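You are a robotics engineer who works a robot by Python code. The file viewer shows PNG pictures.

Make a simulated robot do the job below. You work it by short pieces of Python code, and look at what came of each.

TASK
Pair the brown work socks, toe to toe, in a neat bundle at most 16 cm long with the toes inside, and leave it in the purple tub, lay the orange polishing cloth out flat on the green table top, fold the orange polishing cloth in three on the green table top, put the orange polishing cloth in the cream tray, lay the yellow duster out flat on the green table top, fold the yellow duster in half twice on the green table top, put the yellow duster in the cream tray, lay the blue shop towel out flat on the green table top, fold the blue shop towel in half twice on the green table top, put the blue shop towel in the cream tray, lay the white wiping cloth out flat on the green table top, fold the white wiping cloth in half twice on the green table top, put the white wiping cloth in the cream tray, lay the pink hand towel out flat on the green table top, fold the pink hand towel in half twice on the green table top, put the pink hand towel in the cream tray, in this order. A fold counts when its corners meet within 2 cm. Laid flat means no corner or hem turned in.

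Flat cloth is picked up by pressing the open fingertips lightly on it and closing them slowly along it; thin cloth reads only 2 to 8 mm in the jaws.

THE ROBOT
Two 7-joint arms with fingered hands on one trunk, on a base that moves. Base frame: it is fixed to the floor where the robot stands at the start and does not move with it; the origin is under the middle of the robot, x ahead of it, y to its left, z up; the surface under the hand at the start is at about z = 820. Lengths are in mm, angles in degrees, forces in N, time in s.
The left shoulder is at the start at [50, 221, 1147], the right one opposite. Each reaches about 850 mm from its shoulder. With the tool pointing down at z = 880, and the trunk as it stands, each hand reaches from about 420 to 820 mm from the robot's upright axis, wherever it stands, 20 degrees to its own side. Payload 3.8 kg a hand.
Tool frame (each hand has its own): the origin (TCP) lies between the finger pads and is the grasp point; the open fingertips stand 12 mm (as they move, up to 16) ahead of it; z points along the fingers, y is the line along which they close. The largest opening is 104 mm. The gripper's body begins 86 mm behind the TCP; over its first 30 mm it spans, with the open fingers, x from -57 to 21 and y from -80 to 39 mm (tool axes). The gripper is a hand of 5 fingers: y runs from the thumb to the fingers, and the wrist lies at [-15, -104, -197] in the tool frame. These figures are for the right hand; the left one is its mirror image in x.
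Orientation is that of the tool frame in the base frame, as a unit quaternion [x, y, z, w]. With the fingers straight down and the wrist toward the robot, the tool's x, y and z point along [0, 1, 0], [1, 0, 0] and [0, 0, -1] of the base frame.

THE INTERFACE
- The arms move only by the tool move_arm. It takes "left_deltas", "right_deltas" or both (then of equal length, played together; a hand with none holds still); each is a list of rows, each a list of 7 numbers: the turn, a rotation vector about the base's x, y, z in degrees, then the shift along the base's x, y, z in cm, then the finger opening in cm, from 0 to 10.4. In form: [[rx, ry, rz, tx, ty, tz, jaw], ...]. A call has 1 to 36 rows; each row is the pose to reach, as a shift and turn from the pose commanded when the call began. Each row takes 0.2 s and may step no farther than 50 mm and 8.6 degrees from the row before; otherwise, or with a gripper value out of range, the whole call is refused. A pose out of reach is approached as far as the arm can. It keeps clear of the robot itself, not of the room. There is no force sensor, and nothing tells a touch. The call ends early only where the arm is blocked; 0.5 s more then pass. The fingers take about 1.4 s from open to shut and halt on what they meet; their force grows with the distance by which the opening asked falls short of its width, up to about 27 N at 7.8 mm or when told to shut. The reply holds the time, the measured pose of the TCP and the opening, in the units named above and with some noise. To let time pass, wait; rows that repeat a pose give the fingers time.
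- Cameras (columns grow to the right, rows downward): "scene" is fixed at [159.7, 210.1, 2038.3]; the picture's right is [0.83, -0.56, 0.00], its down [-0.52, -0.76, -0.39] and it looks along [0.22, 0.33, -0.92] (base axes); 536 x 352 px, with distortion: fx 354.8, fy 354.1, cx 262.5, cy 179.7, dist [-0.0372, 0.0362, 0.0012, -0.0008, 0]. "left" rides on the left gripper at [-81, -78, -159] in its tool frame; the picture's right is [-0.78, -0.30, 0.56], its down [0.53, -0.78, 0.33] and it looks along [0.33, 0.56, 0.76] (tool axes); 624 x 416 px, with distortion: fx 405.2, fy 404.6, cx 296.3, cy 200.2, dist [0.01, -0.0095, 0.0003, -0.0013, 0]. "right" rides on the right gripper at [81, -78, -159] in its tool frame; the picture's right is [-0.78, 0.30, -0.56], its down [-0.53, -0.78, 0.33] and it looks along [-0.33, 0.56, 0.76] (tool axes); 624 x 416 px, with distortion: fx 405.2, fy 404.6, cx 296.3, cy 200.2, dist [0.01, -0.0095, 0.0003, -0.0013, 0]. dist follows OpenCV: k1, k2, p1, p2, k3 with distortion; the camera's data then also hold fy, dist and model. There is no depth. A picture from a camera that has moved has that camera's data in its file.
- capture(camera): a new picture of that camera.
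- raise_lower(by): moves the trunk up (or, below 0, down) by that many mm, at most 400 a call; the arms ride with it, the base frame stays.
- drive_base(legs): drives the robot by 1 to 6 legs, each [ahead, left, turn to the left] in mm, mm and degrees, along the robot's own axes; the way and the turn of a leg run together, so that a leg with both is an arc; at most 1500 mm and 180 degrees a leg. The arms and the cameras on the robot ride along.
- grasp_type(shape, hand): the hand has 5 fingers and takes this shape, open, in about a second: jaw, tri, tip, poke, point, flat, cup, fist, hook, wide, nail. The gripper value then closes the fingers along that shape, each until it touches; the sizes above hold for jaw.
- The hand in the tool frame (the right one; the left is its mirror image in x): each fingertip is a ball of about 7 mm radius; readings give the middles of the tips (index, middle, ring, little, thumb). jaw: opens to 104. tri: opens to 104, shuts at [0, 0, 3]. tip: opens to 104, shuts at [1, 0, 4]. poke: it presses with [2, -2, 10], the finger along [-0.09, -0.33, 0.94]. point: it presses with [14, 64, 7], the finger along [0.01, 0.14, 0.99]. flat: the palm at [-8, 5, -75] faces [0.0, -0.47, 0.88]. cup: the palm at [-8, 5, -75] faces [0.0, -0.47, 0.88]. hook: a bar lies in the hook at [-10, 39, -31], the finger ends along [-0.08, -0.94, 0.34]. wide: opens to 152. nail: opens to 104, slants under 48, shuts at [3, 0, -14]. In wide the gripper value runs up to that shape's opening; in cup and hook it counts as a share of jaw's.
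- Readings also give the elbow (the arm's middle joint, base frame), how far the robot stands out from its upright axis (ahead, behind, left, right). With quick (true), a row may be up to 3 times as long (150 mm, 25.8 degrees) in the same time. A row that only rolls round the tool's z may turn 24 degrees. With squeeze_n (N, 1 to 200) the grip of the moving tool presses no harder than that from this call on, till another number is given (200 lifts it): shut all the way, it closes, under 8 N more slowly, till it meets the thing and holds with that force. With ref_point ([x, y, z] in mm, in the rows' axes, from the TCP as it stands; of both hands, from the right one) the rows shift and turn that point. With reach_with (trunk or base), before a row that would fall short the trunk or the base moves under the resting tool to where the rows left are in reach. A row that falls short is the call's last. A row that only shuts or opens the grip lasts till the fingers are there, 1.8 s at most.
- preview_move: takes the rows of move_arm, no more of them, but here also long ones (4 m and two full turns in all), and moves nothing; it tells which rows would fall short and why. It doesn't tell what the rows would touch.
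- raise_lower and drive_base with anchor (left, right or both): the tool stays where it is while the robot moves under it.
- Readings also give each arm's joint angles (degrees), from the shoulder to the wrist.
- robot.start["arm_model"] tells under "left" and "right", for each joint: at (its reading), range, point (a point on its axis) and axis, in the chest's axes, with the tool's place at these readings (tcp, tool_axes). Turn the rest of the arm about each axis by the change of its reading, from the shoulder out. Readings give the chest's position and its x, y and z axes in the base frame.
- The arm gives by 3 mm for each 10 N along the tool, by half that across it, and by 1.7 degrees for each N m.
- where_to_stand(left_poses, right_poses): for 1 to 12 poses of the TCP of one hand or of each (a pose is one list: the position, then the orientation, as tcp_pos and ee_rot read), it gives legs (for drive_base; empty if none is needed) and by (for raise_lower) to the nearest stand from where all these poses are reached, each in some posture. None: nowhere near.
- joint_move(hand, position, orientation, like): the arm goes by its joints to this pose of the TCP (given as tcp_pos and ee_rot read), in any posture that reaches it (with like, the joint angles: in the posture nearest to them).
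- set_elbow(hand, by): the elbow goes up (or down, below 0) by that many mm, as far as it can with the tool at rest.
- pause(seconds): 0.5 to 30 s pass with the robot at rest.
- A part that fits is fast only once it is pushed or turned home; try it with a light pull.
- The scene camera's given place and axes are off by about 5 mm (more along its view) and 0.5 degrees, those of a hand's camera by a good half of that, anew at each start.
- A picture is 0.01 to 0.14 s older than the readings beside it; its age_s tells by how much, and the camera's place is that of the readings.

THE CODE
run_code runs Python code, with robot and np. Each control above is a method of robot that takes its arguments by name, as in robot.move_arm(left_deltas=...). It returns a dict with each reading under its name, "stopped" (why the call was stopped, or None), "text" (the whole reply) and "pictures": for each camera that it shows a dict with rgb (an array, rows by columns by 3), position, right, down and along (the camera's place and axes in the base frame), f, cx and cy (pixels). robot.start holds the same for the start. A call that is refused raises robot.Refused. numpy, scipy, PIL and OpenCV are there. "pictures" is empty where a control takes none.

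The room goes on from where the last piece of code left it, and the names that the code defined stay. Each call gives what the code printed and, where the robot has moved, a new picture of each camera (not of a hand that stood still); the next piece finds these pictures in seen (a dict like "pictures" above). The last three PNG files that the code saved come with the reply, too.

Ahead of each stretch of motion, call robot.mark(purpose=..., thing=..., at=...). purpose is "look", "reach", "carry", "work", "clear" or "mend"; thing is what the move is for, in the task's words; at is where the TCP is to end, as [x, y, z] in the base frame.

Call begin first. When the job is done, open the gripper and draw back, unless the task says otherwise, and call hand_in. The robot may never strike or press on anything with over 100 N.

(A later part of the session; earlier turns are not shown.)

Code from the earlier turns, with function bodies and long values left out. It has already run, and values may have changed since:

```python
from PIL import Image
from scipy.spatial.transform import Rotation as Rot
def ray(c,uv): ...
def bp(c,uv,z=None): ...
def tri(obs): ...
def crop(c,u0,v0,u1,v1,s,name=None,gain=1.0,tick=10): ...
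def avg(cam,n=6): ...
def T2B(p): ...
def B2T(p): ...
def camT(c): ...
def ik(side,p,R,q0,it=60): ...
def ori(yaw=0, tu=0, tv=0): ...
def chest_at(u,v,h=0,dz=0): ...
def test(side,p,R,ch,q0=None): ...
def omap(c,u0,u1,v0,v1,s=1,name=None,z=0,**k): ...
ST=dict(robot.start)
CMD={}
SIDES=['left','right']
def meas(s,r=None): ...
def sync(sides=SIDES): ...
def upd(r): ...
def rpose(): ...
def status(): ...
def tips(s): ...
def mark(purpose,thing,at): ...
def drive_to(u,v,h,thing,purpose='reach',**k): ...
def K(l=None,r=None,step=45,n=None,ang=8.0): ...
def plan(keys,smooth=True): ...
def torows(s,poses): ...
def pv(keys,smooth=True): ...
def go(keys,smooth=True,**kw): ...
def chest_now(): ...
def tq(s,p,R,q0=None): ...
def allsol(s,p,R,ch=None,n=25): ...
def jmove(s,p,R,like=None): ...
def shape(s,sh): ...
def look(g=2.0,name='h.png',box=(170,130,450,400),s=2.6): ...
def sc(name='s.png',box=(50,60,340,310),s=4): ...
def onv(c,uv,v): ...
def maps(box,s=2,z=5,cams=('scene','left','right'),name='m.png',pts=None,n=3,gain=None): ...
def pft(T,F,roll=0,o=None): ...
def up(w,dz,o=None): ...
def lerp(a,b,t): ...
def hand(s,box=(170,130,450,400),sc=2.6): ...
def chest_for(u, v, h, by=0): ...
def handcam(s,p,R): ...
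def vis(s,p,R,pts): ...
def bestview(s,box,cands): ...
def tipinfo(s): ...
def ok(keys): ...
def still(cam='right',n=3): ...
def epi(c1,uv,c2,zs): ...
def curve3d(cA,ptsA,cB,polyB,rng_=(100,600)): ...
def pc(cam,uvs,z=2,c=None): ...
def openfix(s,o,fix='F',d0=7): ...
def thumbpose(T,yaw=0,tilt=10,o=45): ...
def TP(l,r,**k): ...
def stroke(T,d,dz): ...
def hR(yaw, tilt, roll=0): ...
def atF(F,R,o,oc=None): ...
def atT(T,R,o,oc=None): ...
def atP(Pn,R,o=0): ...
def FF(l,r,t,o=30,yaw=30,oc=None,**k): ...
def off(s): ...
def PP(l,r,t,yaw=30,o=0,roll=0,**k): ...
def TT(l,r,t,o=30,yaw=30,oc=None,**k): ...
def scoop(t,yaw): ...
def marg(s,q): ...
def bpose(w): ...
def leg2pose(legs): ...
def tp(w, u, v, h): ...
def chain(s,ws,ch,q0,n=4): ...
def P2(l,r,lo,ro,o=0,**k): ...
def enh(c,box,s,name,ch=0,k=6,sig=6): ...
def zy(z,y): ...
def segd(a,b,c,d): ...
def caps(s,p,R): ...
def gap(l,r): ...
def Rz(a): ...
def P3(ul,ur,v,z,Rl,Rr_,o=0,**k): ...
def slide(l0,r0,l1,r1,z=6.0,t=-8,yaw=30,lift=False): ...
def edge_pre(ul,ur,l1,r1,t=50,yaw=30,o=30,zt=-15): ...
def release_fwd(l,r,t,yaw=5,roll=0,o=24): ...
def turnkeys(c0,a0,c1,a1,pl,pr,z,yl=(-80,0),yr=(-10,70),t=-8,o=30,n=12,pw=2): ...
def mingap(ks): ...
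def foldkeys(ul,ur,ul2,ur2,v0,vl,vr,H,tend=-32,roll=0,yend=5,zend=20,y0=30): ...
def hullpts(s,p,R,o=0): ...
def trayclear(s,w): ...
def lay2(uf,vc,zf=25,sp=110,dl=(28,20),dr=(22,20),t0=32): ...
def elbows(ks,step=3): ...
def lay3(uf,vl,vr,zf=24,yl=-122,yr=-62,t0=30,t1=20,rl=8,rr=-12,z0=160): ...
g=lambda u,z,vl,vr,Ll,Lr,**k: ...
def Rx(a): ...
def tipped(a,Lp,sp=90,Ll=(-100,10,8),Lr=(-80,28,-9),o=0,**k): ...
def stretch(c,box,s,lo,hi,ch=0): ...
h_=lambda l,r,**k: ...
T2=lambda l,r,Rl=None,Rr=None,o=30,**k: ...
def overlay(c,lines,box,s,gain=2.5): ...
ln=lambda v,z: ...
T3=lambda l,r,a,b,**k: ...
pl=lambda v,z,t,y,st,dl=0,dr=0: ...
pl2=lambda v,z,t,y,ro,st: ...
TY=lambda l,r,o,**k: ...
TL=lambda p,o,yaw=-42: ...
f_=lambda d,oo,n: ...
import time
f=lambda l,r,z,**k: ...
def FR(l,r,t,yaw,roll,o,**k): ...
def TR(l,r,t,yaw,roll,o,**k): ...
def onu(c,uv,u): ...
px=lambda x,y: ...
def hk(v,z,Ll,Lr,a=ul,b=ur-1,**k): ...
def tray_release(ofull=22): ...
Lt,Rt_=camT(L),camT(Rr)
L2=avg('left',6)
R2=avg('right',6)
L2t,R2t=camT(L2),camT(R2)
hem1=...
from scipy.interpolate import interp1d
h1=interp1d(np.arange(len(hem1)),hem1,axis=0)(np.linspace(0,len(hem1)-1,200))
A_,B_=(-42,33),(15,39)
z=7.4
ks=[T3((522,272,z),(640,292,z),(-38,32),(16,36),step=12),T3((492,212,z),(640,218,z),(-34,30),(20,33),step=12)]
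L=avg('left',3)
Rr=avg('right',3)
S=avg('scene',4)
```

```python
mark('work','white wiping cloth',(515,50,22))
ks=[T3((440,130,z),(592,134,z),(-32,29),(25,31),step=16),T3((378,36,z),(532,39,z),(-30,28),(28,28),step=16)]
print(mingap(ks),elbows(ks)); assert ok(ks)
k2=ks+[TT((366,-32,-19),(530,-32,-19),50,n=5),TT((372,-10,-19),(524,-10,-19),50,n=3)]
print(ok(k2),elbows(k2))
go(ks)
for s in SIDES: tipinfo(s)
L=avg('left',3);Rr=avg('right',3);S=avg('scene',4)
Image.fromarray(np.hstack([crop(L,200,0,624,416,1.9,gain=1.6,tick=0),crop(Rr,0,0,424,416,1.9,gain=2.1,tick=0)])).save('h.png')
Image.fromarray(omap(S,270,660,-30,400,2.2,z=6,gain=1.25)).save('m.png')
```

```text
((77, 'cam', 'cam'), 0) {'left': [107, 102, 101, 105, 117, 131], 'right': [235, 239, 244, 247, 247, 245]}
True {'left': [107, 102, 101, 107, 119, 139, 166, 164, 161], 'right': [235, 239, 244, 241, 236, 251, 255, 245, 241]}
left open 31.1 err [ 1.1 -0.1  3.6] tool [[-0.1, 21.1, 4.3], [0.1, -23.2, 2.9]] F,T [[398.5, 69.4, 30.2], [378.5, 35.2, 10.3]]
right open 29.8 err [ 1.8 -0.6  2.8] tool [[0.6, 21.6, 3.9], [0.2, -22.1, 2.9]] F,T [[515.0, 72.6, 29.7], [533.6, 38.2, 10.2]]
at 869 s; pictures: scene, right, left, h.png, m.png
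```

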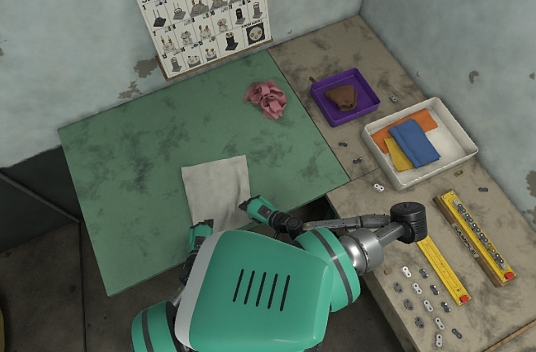

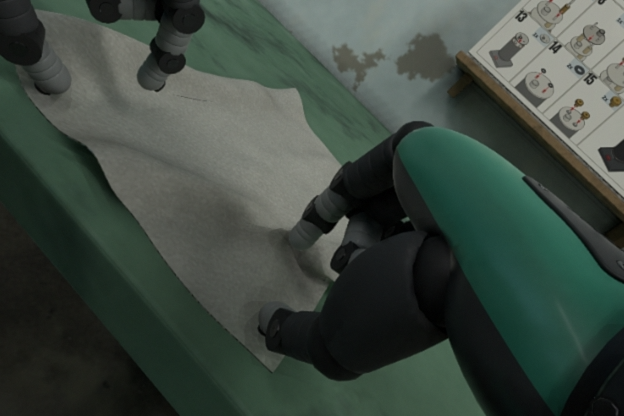

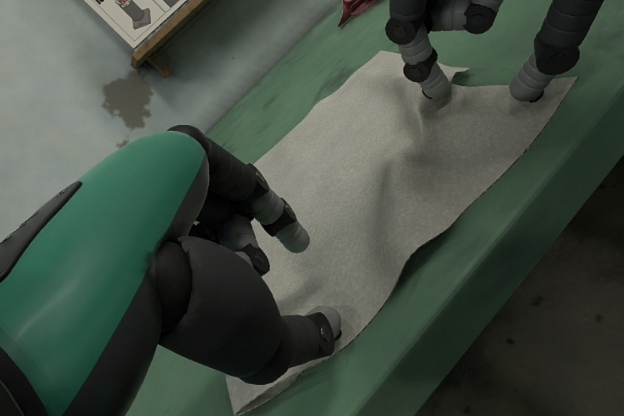

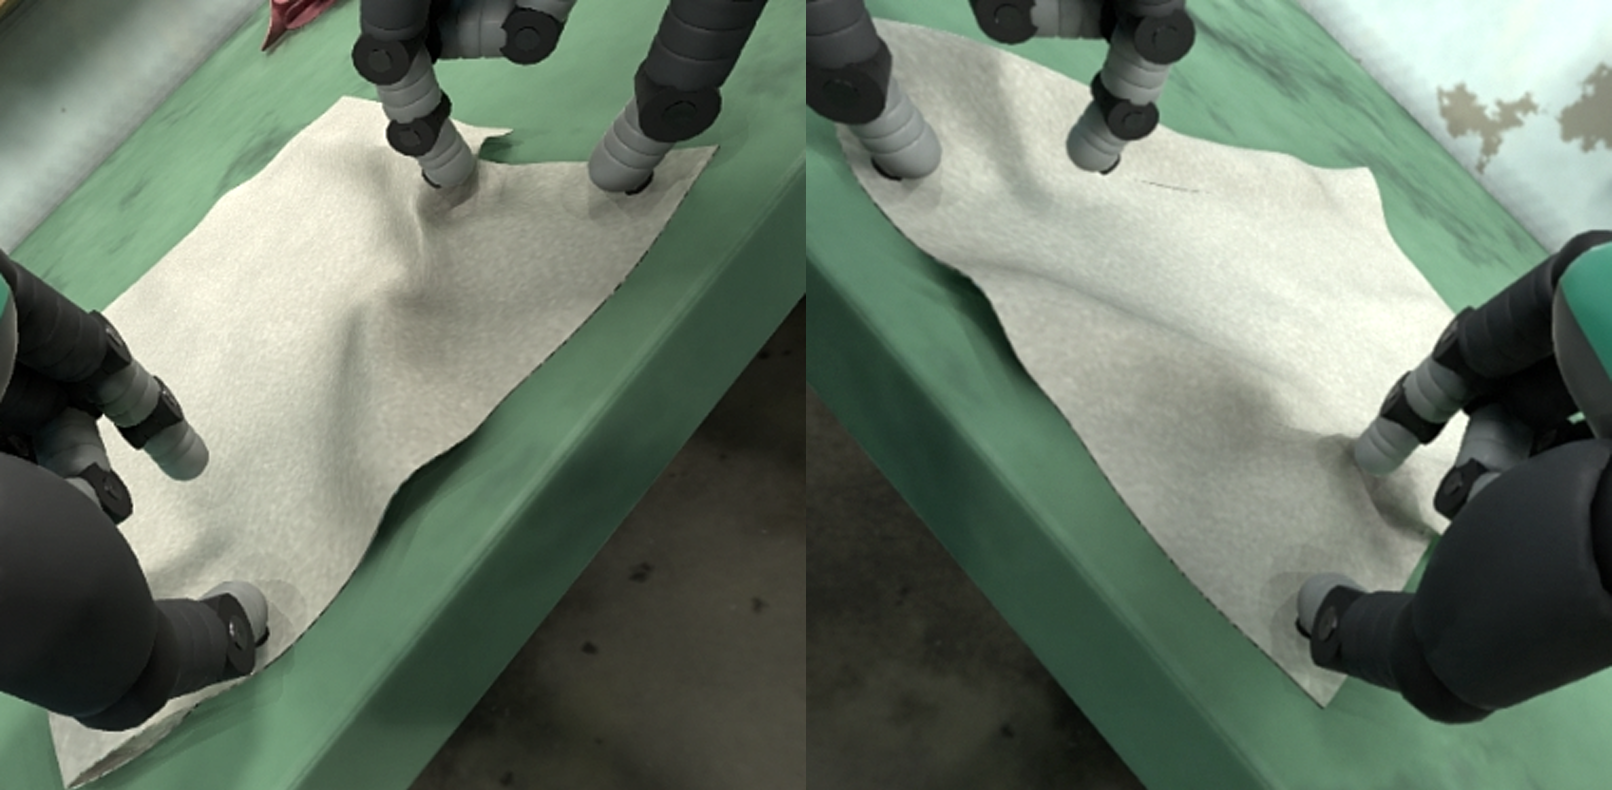

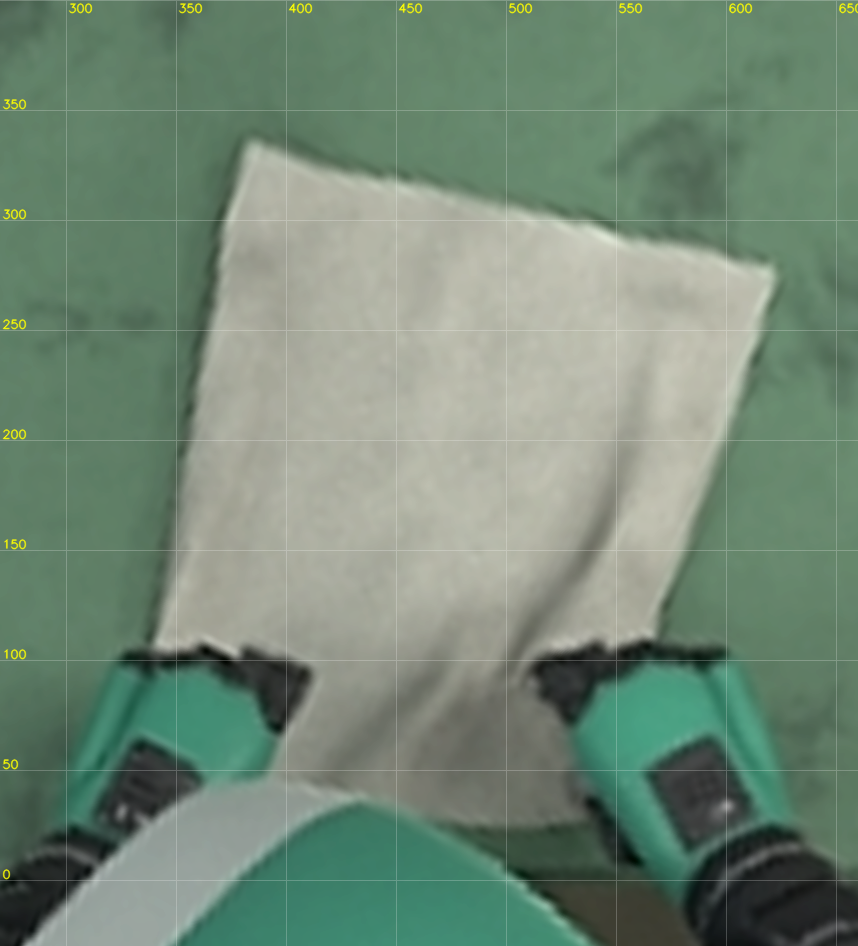

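```python
print(pc('left',[(234,413)],12,L), pc('right',[(273,371)],2,Rr))
ch=chest_for(205,-300,0,25)
for l,r,a_,b_ in [((420,61),(458,263),(-45,28),(15,30)),((420,61),(458,263),(-40,28),(5,30)),((215,66),(235,270),(-25,28),(25,30)),((10,72),(10,277),(-15,28),(42,30)),((10,72),(10,277),(-22,28),(48,30))]:
    k=T3((*l,7.4),(*r,7.4),a_,b_)
    print(l,r,gap(k['left'],k['right'])[:1],[test(s,*k[s][:2],ch,ST[s+'_joint angles']) for s in SIDES])
k=T3((420,61,7.4),(458,263,7.4),(-40,28),(12,30)); print(tq('left',*k['left'][:2]),tq('right',*k['right'][:2]))
```

```text
[[326.5  35.6]] [[549.   25.4]]
(420, 61) (458, 263) [(-13, 'palm', 'cam')] [(array([ 28.,   6., -70., 105., -13., -50.,  39.]), np.float64(0.0), np.float64(0.0), array([ -18., -141.,   83.])), (array([ 33.,  63., -50., 105.,   3., -22.,  65.]), np.float64(0.0), np.float64(0.0), array([ 677., -174.,  225.]))]
(420, 61) (458, 263) [(-2, 'palm', 'cam')] [(array([ 26.,   4., -70., 104., -20., -54.,  43.]), np.float64(0.0), np.float64(0.0), array([  -8., -150.,   79.])), (array([ 28.,  59., -44., 108.,  -5., -35.,  70.]), np.float64(0.0), np.float64(0.0), array([ 665., -177.,  202.]))]
(215, 66) (235, 270) [(-9, 'palm', 'cam')] [(array([  6.,  32., -52., 131., -24., -53.,  47.]), np.float64(0.0), np.float64(0.0), array([-151., -241.,   93.])), (array([ 40.,  33., -57., 100.,   1., -36.,  49.]), np.float64(0.0), np.float64(0.0), array([ 565., -100.,  147.]))]
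(10, 72) (10, 277) [(10, 'palm', 'cam')] [(array([-17.,  76., -25., 140., -29., -40.,  88.]), np.float64(0.0), np.float64(0.0), array([-296., -266.,  265.])), (array([ 57.,   1., -71.,  67.,  10., -27.,  41.]), np.float64(0.0), np.float64(0.0), array([405., -27., 172.]))]
(10, 72) (10, 277) [(23, 'palm', 'cam')] [(array([-18.,  81., -22., 138., -32., -32.,  92.]), np.float64(0.0), np.float64(0.0), array([-302., -257.,  288.])), (array([ 60.,   3., -74.,  65.,  24., -21.,  31.]), np.float64(0.0), np.float64(0.0), array([413., -17., 185.]))]
(array([ 14.,  41., -55., 131.,  -7., -42.,  40.]), np.float64(0.0), np.float64(0.0), array([   8., -205.,  121.])) (array([ 34.,  30., -52., 103., -11., -48.,  58.]), np.float64(0.0), np.float64(0.0), array([ 751., -124.,  128.]))
at 869 s; pictures: none, as the robot has not moved
```

```python
import itertools
chA=chest_now(); chB=chest_for(205,-300,0,25)
def sr(l,r,ch,YL,TL,YR,TRr):
    res=[]
    okL={};okR={}
    for y,t in itertools.product(YL,TL):
        w=atT((*l,7.4),hR(y,t),30); q=test('left',w[0],w[1],ch,ST['left_joint angles'])
        if q[1]<.5 and q[0][3]>35 and q[0][3]<139: okL[(y,t)]=(w,q[3][2])
    for y,t in itertools.product(YR,TRr):
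        w=atT((*r,7.4),hR(y,t),30); q=test('right',w[0],w[1],ch,ST['right_joint angles'])
        if q[1]<.5 and q[0][3]>35 and q[0][3]<139: okR[(y,t)]=(w,q[3][2])
    for a,(wa,ea) in okL.items():
        for b,(wb,eb) in okR.items(): res.append((gap(wa,wb)[0][0],a,b,ea,eb))
    return sorted(res,reverse=True)
for nm,l,r,ch,YL,YR in [('start',(420,61),(458,263),chA,(-45,-30,-15),(15,30,45)),('mid',(420,61),(458,263),chB,(-55,-40,-25),(15,30,45)),('end',(10,72),(10,277),chB,(-35,-20,-5),(30,45,60))]:
    res=sr(l,r,ch,YL,(28,40),YR,(14,22,30)); print(nm,len(res)); [print('  ',x) for x in res[:9]]
```

```text
start 54
   (69, (-15, 40), (45, 14), np.float64(82.0), np.float64(221.0))
   (67, (-30, 40), (45, 14), np.float64(102.0), np.float64(221.0))
   (63, (-45, 40), (45, 14), np.float64(129.0), np.float64(221.0))
   (61, (-15, 40), (45, 22), np.float64(82.0), np.float64(229.0))
   (59, (-30, 40), (45, 22), np.float64(102.0), np.float64(229.0))
   (57, (-45, 40), (45, 22), np.float64(129.0), np.float64(229.0))
   (56, (-15, 40), (45, 30), np.float64(82.0), np.float64(235.0))
   (56, (-15, 40), (15, 14), np.float64(82.0), np.float64(162.0))
   (56, (-15, 28), (45, 14), np.float64(76.0), np.float64(221.0))
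mid 54
   (67, (-25, 40), (45, 14), np.float64(65.0), np.float64(268.0))
   (64, (-40, 40), (45, 14), np.float64(67.0), np.float64(268.0))
   (60, (-25, 40), (45, 22), np.float64(65.0), np.float64(327.0))
   (60, (-55, 40), (45, 14), np.float64(81.0), np.float64(268.0))
   (58, (-40, 40), (45, 22), np.float64(67.0), np.float64(327.0))
   (55, (-25, 40), (45, 30), np.float64(65.0), np.float64(284.0))
   (54, (-25, 28), (45, 14), np.float64(75.0), np.float64(268.0))
   (54, (-40, 40), (45, 30), np.float64(67.0), np.float64(284.0))
   (54, (-55, 40), (45, 22), np.float64(81.0), np.float64(327.0))
end 36
   (74, (-5, 40), (60, 14), np.float64(210.0), np.float64(232.0))
   (72, (-20, 40), (60, 14), np.float64(208.0), np.float64(232.0))
   (69, (-5, 40), (60, 22), np.float64(210.0), np.float64(221.0))
   (69, (-35, 40), (60, 14), np.float64(206.0), np.float64(232.0))
   (67, (-20, 40), (60, 22), np.float64(208.0), np.float64(221.0))
   (66, (-5, 40), (60, 30), np.float64(210.0), np.float64(275.0))
   (65, (-20, 40), (60, 30), np.float64(208.0), np.float64(275.0))
   (65, (-35, 40), (60, 22), np.float64(206.0), np.float64(221.0))
   (63, (-35, 40), (60, 30), np.float64(206.0), np.float64(275.0))
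at 869 s; pictures: none, as the robot has not moved
```

```python
A_,B_=(-32,34),(45,26); z=7.6
mark('reach','white wiping cloth',(445,276,22))
ks=[T3((380,38,24),(531,42,26),(-30,29),(28,28),n=2),T3((400,48,30),(505,170,40),(-31,32),(38,27),step=35),T3((420,61,20),(458,263,20),A_,B_,step=28),T3((420,61,z),(458,263,z),A_,B_,step=4.2),T3((420,61,z),(458,263,z),A_,B_,n=1)]
print(mingap(ks),elbows(ks)); assert ok(ks)
go(ks)
mark('work','white wiping cloth',(190,288,22))
A2,B2=(-21,34),(55,26)
ks=[T3((320,64,z),(335,268,z),(-27,34),(50,26),step=16),T3((203,72,z),(203,277,z),A2,B2,step=18)]
print(mingap(ks),elbows(ks)); assert ok(ks)
go(ks)
for s in SIDES: tipinfo(s)
L=avg('left',3);Rr=avg('right',3);S=avg('scene',4)
Image.fromarray(np.hstack([crop(L,0,0,624,416,1.3,gain=1.6,tick=0),crop(Rr,0,0,624,416,1.3,gain=2.1,tick=0)])).save('h.png')
Image.fromarray(omap(S,40,460,-30,400,2.2,z=4,gain=1.25)).save('m.png')
```

```text
((48, 'palm', 'cam'), 8) {'left': [131, 126, 115, 107, 106, 106], 'right': [260, 243, 220, 220, 206, 199]}
((45, 'palm', 'cam'), 7) {'left': [110, 131, 159, 194, 238, 300, 303], 'right': [222, 200, 184, 179, 183, 199, 200]}
left open 32.3 err [2.  0.2 2.8] tool [[-0.1, 21.1, 4.3], [0.3, -23.1, 2.6]] F,T [[218.2, 106.2, 33.4], [204.4, 71.4, 9.9]]
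right open 31.1 err [1.2 0.2 1.8] tool [[0.6, 21.6, 3.9], [-0.1, -24.8, 3.3]] F,T [[171.4, 299.6, 27.5], [206.2, 275.8, 8.0]]
at 876 s; pictures: scene, right, left, h.png, m.png
```

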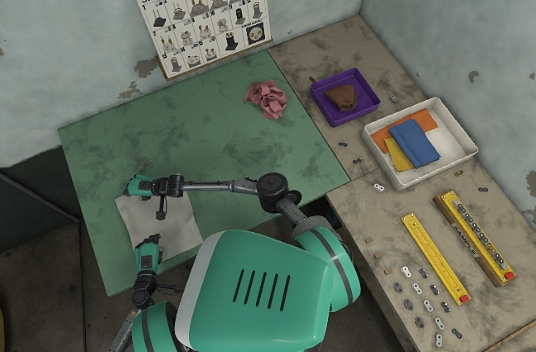

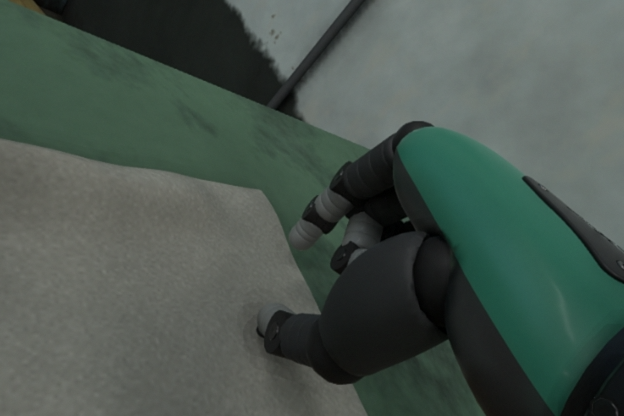

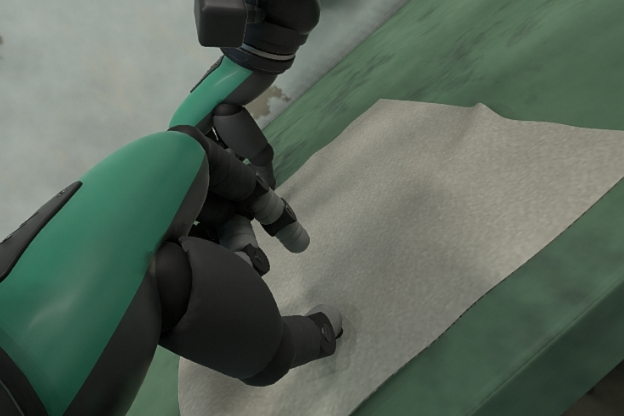

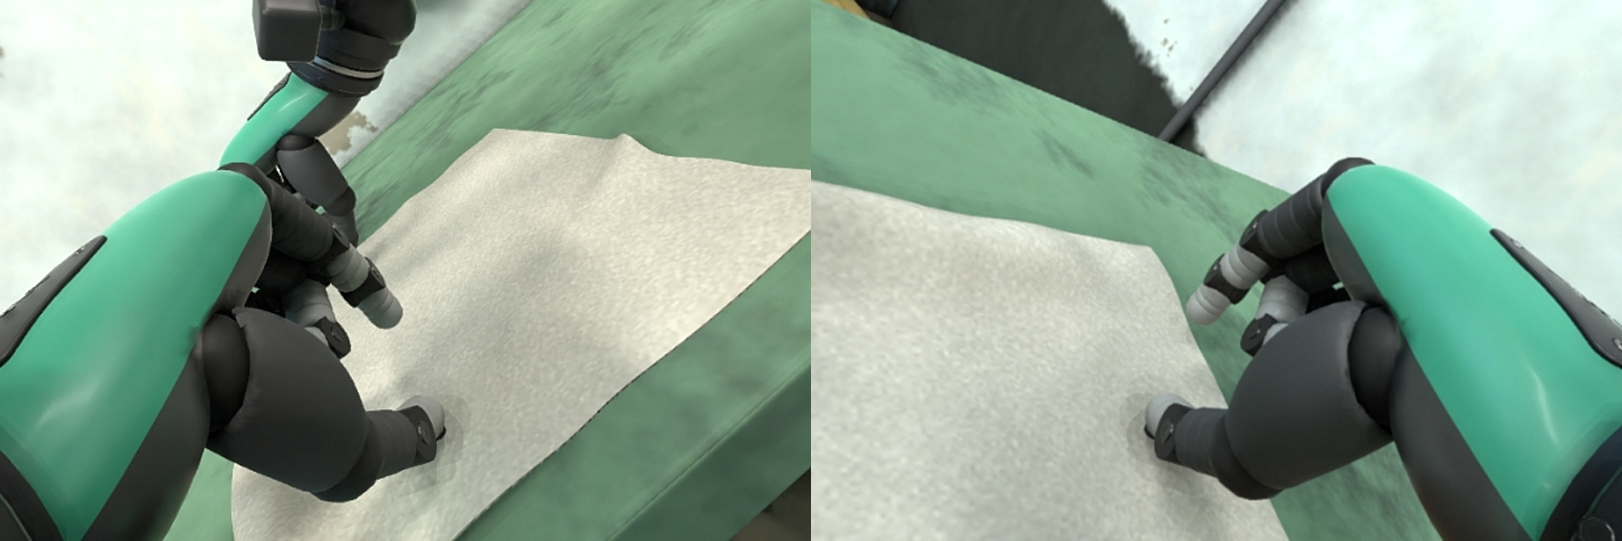

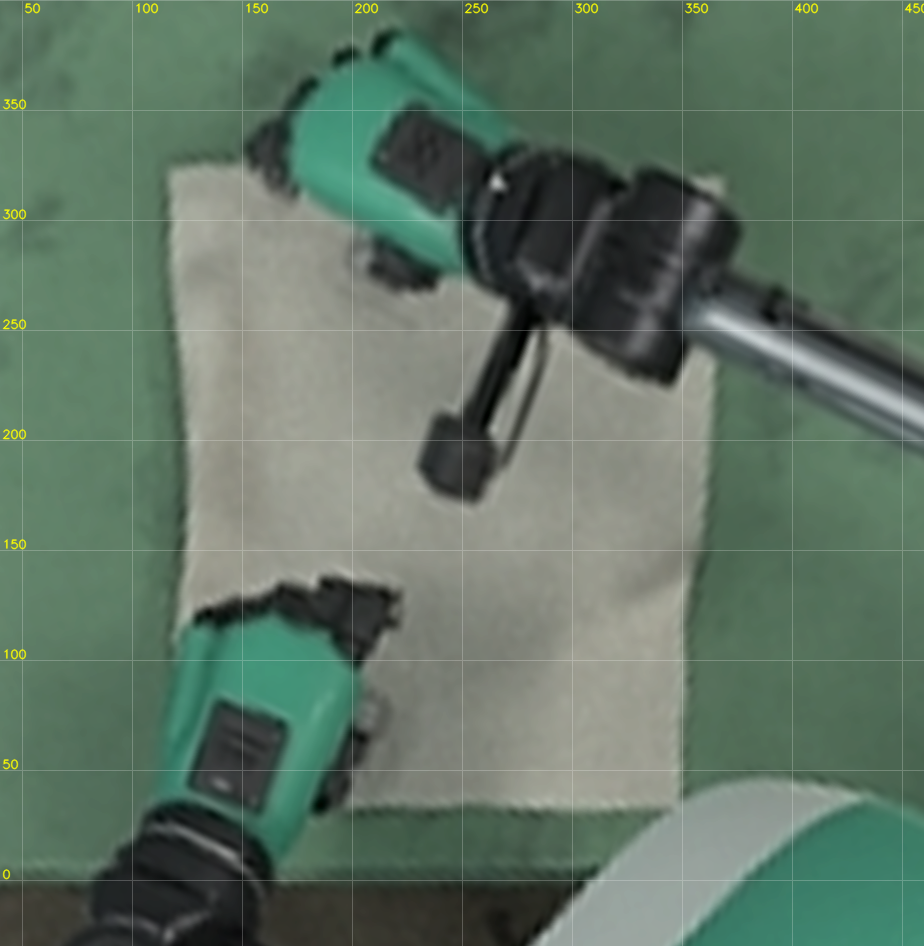

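```python
def ride(du,dv=0,thing='',purpose='work'):
    p0=rpose().copy(); C={s:list(CMD[s]) for s in SIDES}
    drive_to(p0[0]+du,p0[1]+dv,0,thing,purpose)
    p1=rpose(); M=Rot.from_euler('z',p1[2]-p0[2],degrees=True).as_matrix()
    for s in SIDES: CMD[s]=[M@(C[s][0]-[p0[0],p0[1],0])+[p1[0],p1[1],0],M@C[s][1],C[s][2]]
ride(-172,0,'white wiping cloth')
status()
for s in SIDES: tipinfo(s)
L=avg('left',3);Rr=avg('right',3);S=avg('scene',4)
Image.fromarray(np.hstack([crop(L,0,0,624,416,1.3,gain=1.6,tick=0),crop(Rr,0,0,624,416,1.3,gain=2.1,tick=0)])).save('h.png')
Image.fromarray(omap(S,-120,300,-30,400,2.2,z=4,gain=1.25)).save('m.png')
```

```text
t 877.9 robot uvh [ 228.2 -301.8   -0.2] chest [ 229. -297.  359.] pitch 6.4 out [630.0, 362.0, 564.0, 343.0]
left [33.5 85.8 23.8] err [-1.8  2.   1.5] 0.3 open 32.6 tip q [-38.  65.  -4. 137. -42. -24.  89.] elb [-256. -324.  245.]
right [ 10.2 285.5  22.5] err [-2.2  1.8  2.6] 0.6 open 30.5 tip q [ 72.   1. -90.  58.  57. -15.  14.] elb [424.  10. 237.]
left open 32.6 err [-1.8  2.   1.5] tool [[-0.1, 21.1, 4.3], [0.8, -22.7, 2.0]] F,T [[40.5, 104.4, 32.0], [26.7, 69.4, 9.5]]
right open 30.5 err [-2.2  1.8  2.6] tool [[0.6, 21.6, 3.9], [-0.3, -22.5, 3.1]] F,T [[-7.7, 296.8, 28.4], [26.1, 275.2, 9.9]]
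at 878 s; pictures: scene, right, left, h.png, m.png
```

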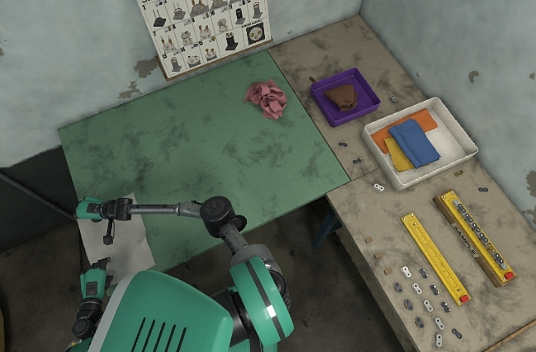

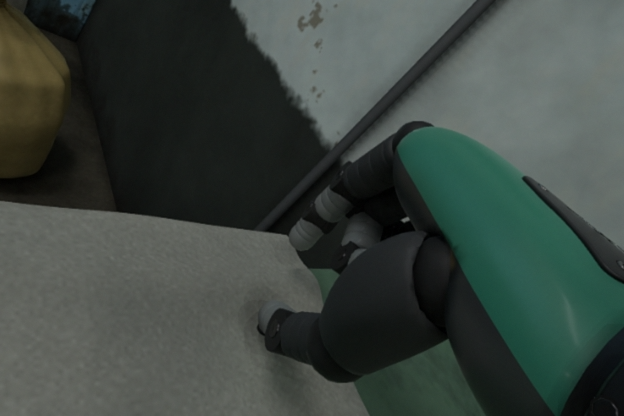

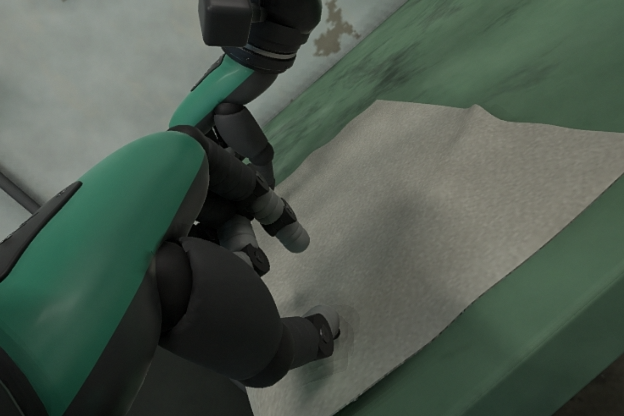

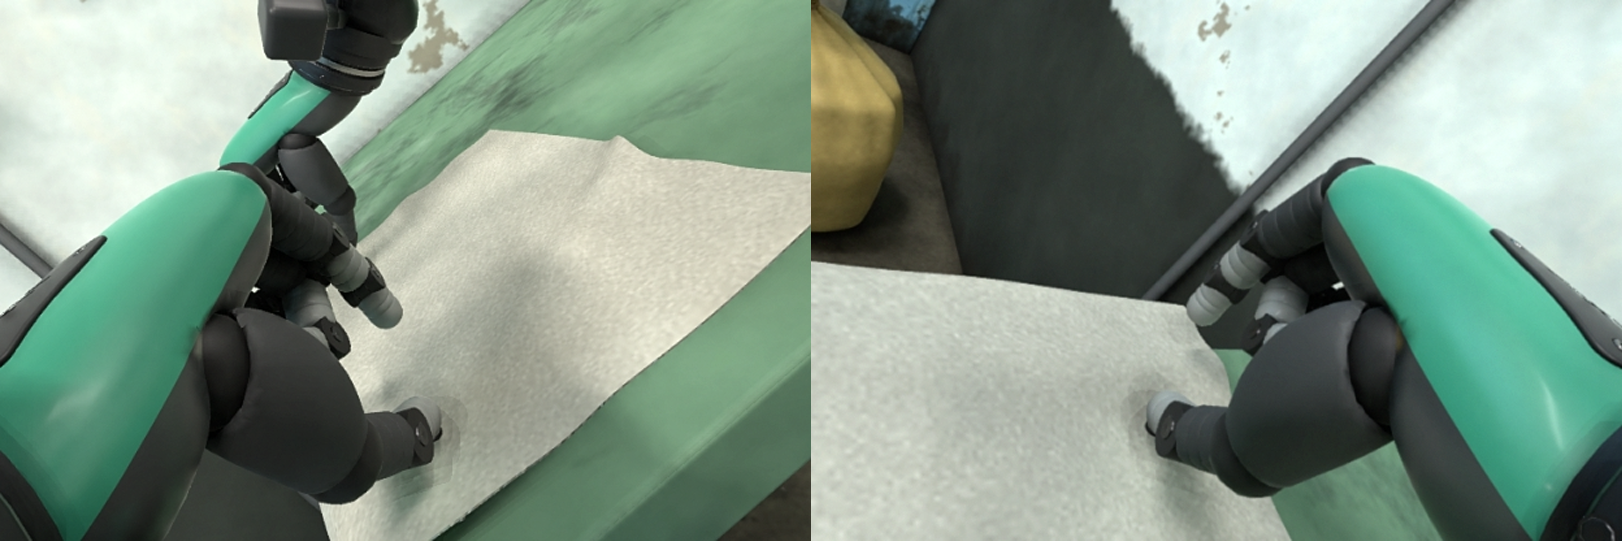

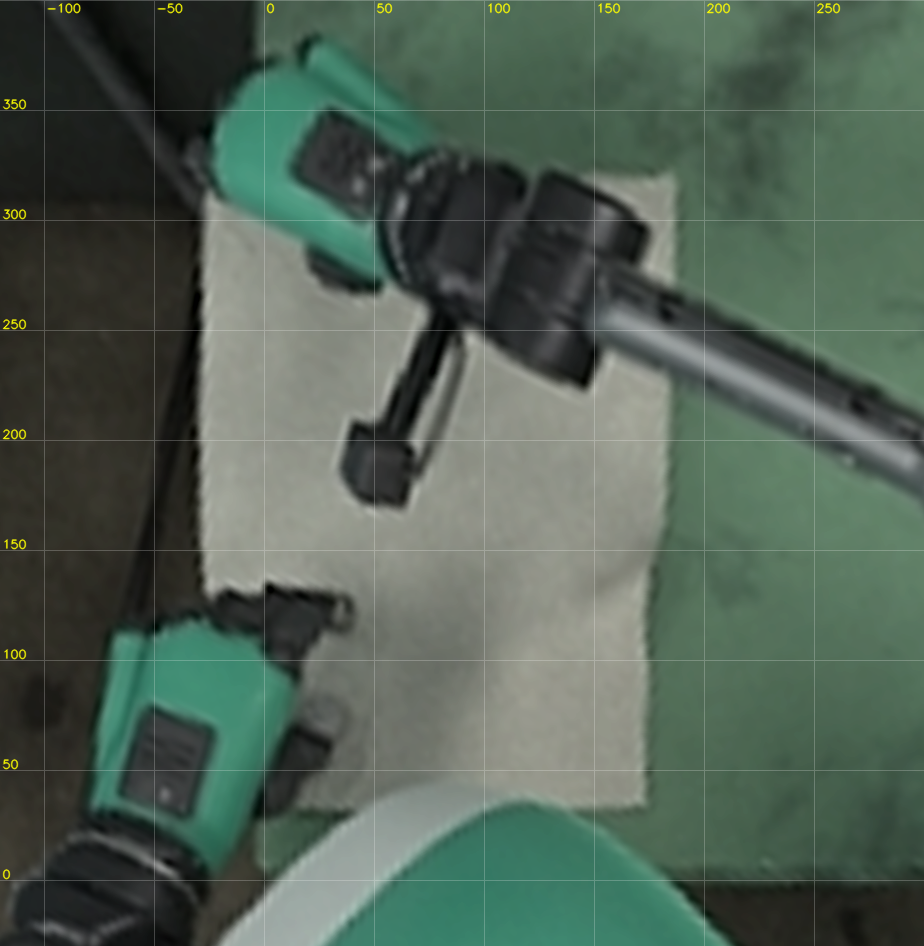

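```python
mark('work','white wiping cloth',(-8,288,22))
ks=[K(l=up(CMD['left'],[-19,2,0]),r=up(CMD['right'],[-19,0,0]),n=3),K(l=up(CMD['left'],[-19,2,0]),r=up(CMD['right'],[-19,0,0]),n=2)]
assert ok(ks)
go(ks); time.sleep(1.5)
for s in SIDES: tipinfo(s)
L=avg('left',3);Rr=avg('right',3);S=avg('scene',6)
Image.fromarray(np.hstack([crop(L,0,0,624,416,1.3,gain=1.6,tick=0),crop(Rr,0,0,624,416,1.3,gain=2.1,tick=0)])).save('h.png')
Image.fromarray(omap(S,-120,300,-30,400,2.2,z=4,gain=1.25)).save('m.png')
print(camT(S)['position'].round())
```

```text
left open 31.4 err [0.2 0.2 2.7] tool [[-0.1, 21.1, 4.3], [0.6, -23.7, 2.8]] F,T [[23.5, 104.6, 33.2], [9.8, 69.2, 9.5]]
right open 28.9 err [-1.9  0.9  2.9] tool [[0.6, 21.6, 3.9], [-0.3, -22.5, 3.1]] F,T [[-26.3, 296.0, 28.7], [7.4, 274.3, 10.2]]
[ 408. -312. 1218.]
at 879 s; pictures: scene, right, left, h.png, m.png
```

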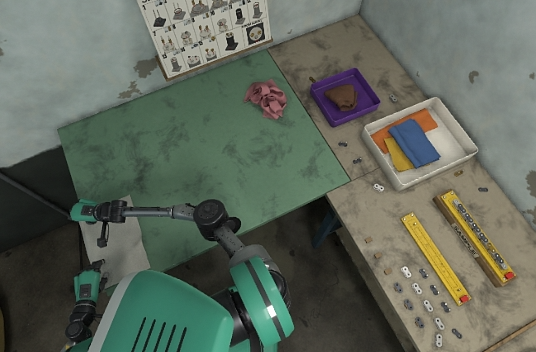

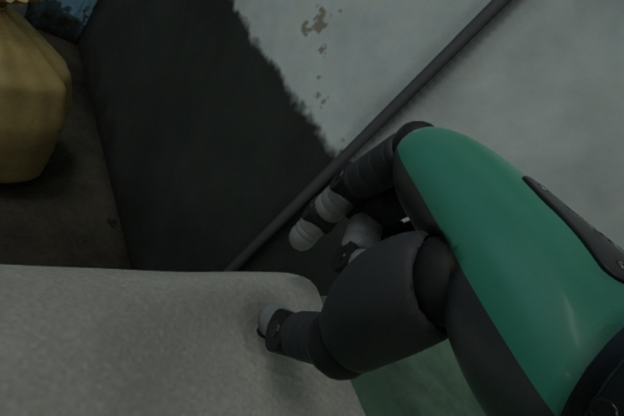

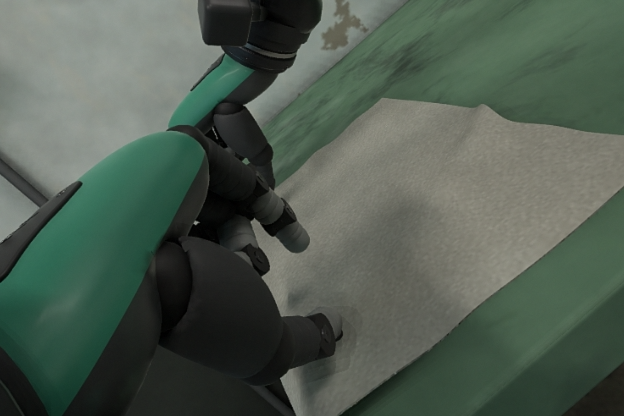

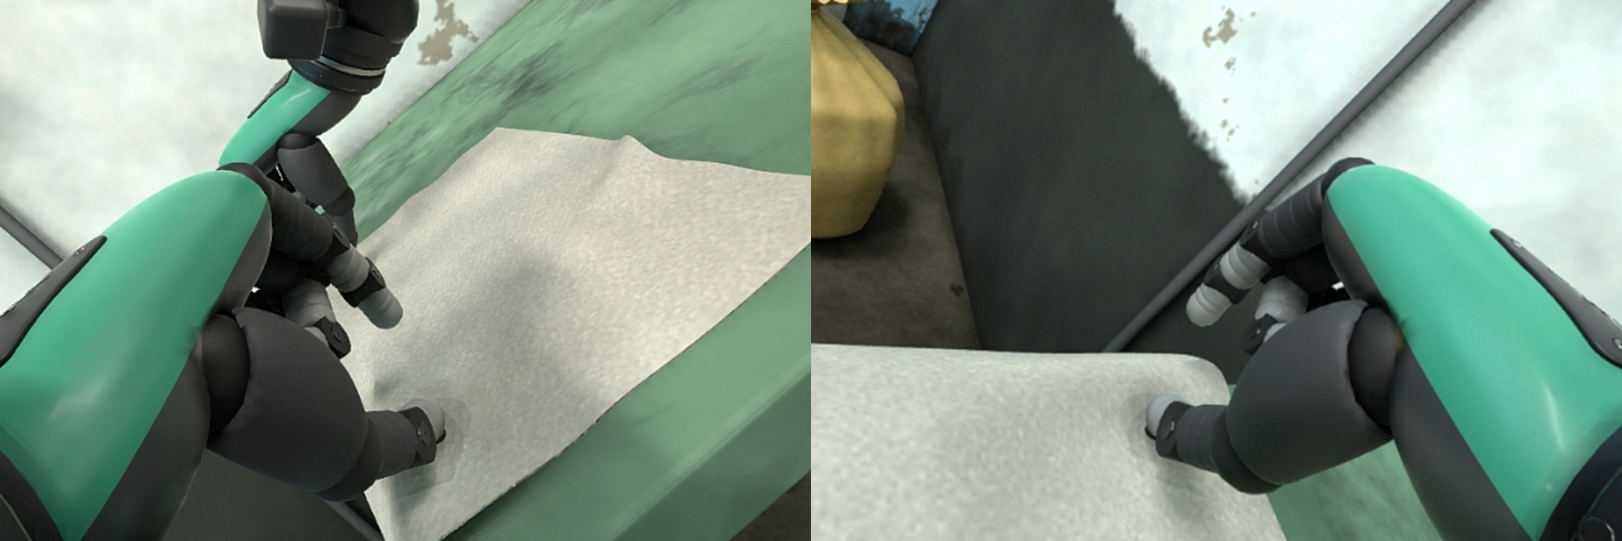

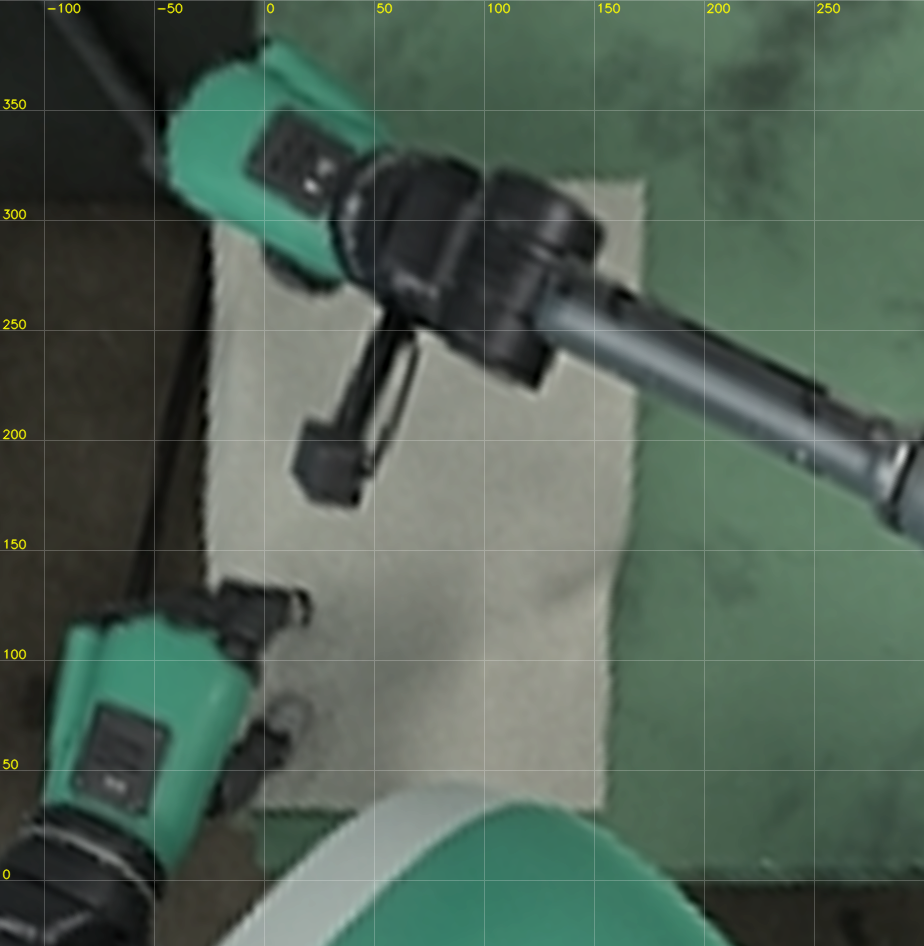

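```python
pts=[(-22,30,-20),(-24,30,-50),(-20,30,-80),(-15,30,-120),(-5,30,-25),(-22,150,-60),(-20,150,-120),(-20,320,-60),(-20,320,-120)]
for y,t in [(-21,34),(-40,34),(-55,34),(-55,45),(-70,34),(-5,45),(10,40),(25,40),(-21,50)]:
    w=atT((9,72,7.6),hR(y,t),30)
    print(y,t,camT(L)['position'].round() if y==-21 and t==34 else (w[0]+w[1]@[-81,-78,-159]).round(),vis('left',w[0],w[1],pts).astype(int),tq('left',*w[:2])[:3])
crop(L,200,300,400,416,6,'a.png',gain=2.5);
```

```text
-21 34 [ 37. -85. 114.] [0 0 0 0 0 0 1 1 1] (array([-42.,  59.,   4., 135., -35., -16.,  80.]), np.float64(0.0), np.float64(0.0))
-40 34 [-17. -85. 111.] [0 0 0 0 0 0 0 0 0] (array([-41.,  64.,  10., 127., -43.,   8.,  90.]), np.float64(0.0), np.float64(0.0))
-55 34 [-57. -73. 111.] [0 0 0 0 1 0 0 0 0] (array([-31.,  64.,   6., 119., -45.,  29.,  90.]), np.float64(0.0), np.float64(0.0))
-55 45 [-71. -83.  82.] [0 0 0 0 0 0 0 0 0] (array([-27.,  43.,  10., 114., -50.,  45.,  85.]), np.float64(0.0), np.float64(0.0))
-70 34 [-92. -51. 111.] [0 0 0 0 1 0 0 0 0] (array([-14.,  70.,  -9., 111., -37.,  44.,  82.]), np.float64(0.0), np.float64(0.0))
-5 45 [ 76. -89.  82.] [0 0 0 0 0 0 0 1 1] (array([-42.,  32.,  -3., 134., -71., -19.,  93.]), np.float64(0.0), np.float64(0.0))
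10 40 [114. -59.  96.] [0 0 0 0 0 1 1 1 1] (array([-28.,  48., -23., 137., -58., -56.,  89.]), np.float64(0.0), np.float64(0.0))
25 40 [145. -27.  96.] [0 0 0 0 0 1 1 1 1] (array([-24.,  31., -27., 134., -65., -67.,  81.]), np.float64(0.0), np.float64(0.0))
-21 50 [  27. -106.   69.] [0 0 0 0 0 0 0 1 0] (array([-39.,  12.,  12., 128., -67.,  23.,  83.]), np.float64(0.0), np.float64(0.0))
at 879 s; pictures: a.png
```

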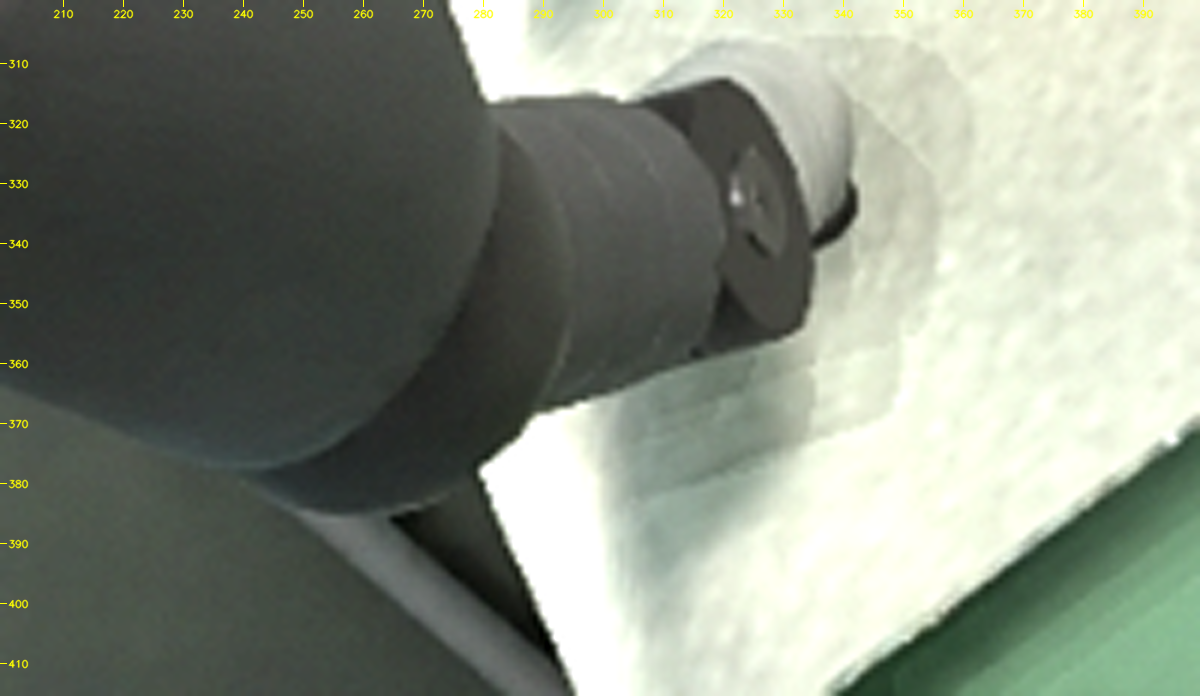

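```python
z=7.5
A3,B3=(-27,34),(46,26)
mark('reach','white wiping cloth',(132,305,22))
kr=lambda p,o_,**k:K(r=atT(p,hR(*o_),30),**k)
kl=lambda p,o_,**k:K(l=atT(p,hR(*o_),30),**k)
ks=[kr((14,277,22),(54,26),n=2),kr((85,285,30),(50,26),step=40),kr((145,291,19),B3,step=30),kr((145,291,z),B3,n=3),
    kl((14,70,22),(-22,34),n=2),kl((75,62,30),(-25,34),step=40),kl((129,54,19),A3,step=30),kl((129,54,z),A3,n=3),kl((129,54,z),A3,n=1)]
print(mingap(ks),elbows(ks)); assert ok(ks)
go(ks)
S=avg('scene',3); a=omap(S,-120,300,-30,400,1.8,z=4,gain=1.25)
for s in SIDES: tipinfo(s)
L=avg('left',3);Rr=avg('right',3)
Image.fromarray(np.hstack([crop(L,0,0,624,416,1.3,gain=1.6,tick=0),crop(Rr,0,0,624,416,1.3,gain=2.1,tick=0)])).save('h.png')
Image.fromarray(a).save('m.png')
```

```text
((50, 'palm', 'cam'), 0) {'left': [235, 227, 222, 218, 222, 175, 177, 184], 'right': [219, 201, 187, 179, 176, 174, 173, 171]}
left open 32.4 err [-1.7  1.5  1.2] tool [[-0.1, 21.1, 4.3], [-0.1, -23.2, 2.0]] F,T [[144.0, 88.0, 31.6], [126.8, 54.0, 8.8]]
right open 29.2 err [-1.5  0.6  2.6] tool [[0.6, 21.6, 3.9], [-0.3, -22.5, 3.1]] F,T [[114.5, 318.6, 28.3], [144.1, 291.6, 9.8]]
at 884 s; pictures: scene, right, left, h.png, m.png
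```

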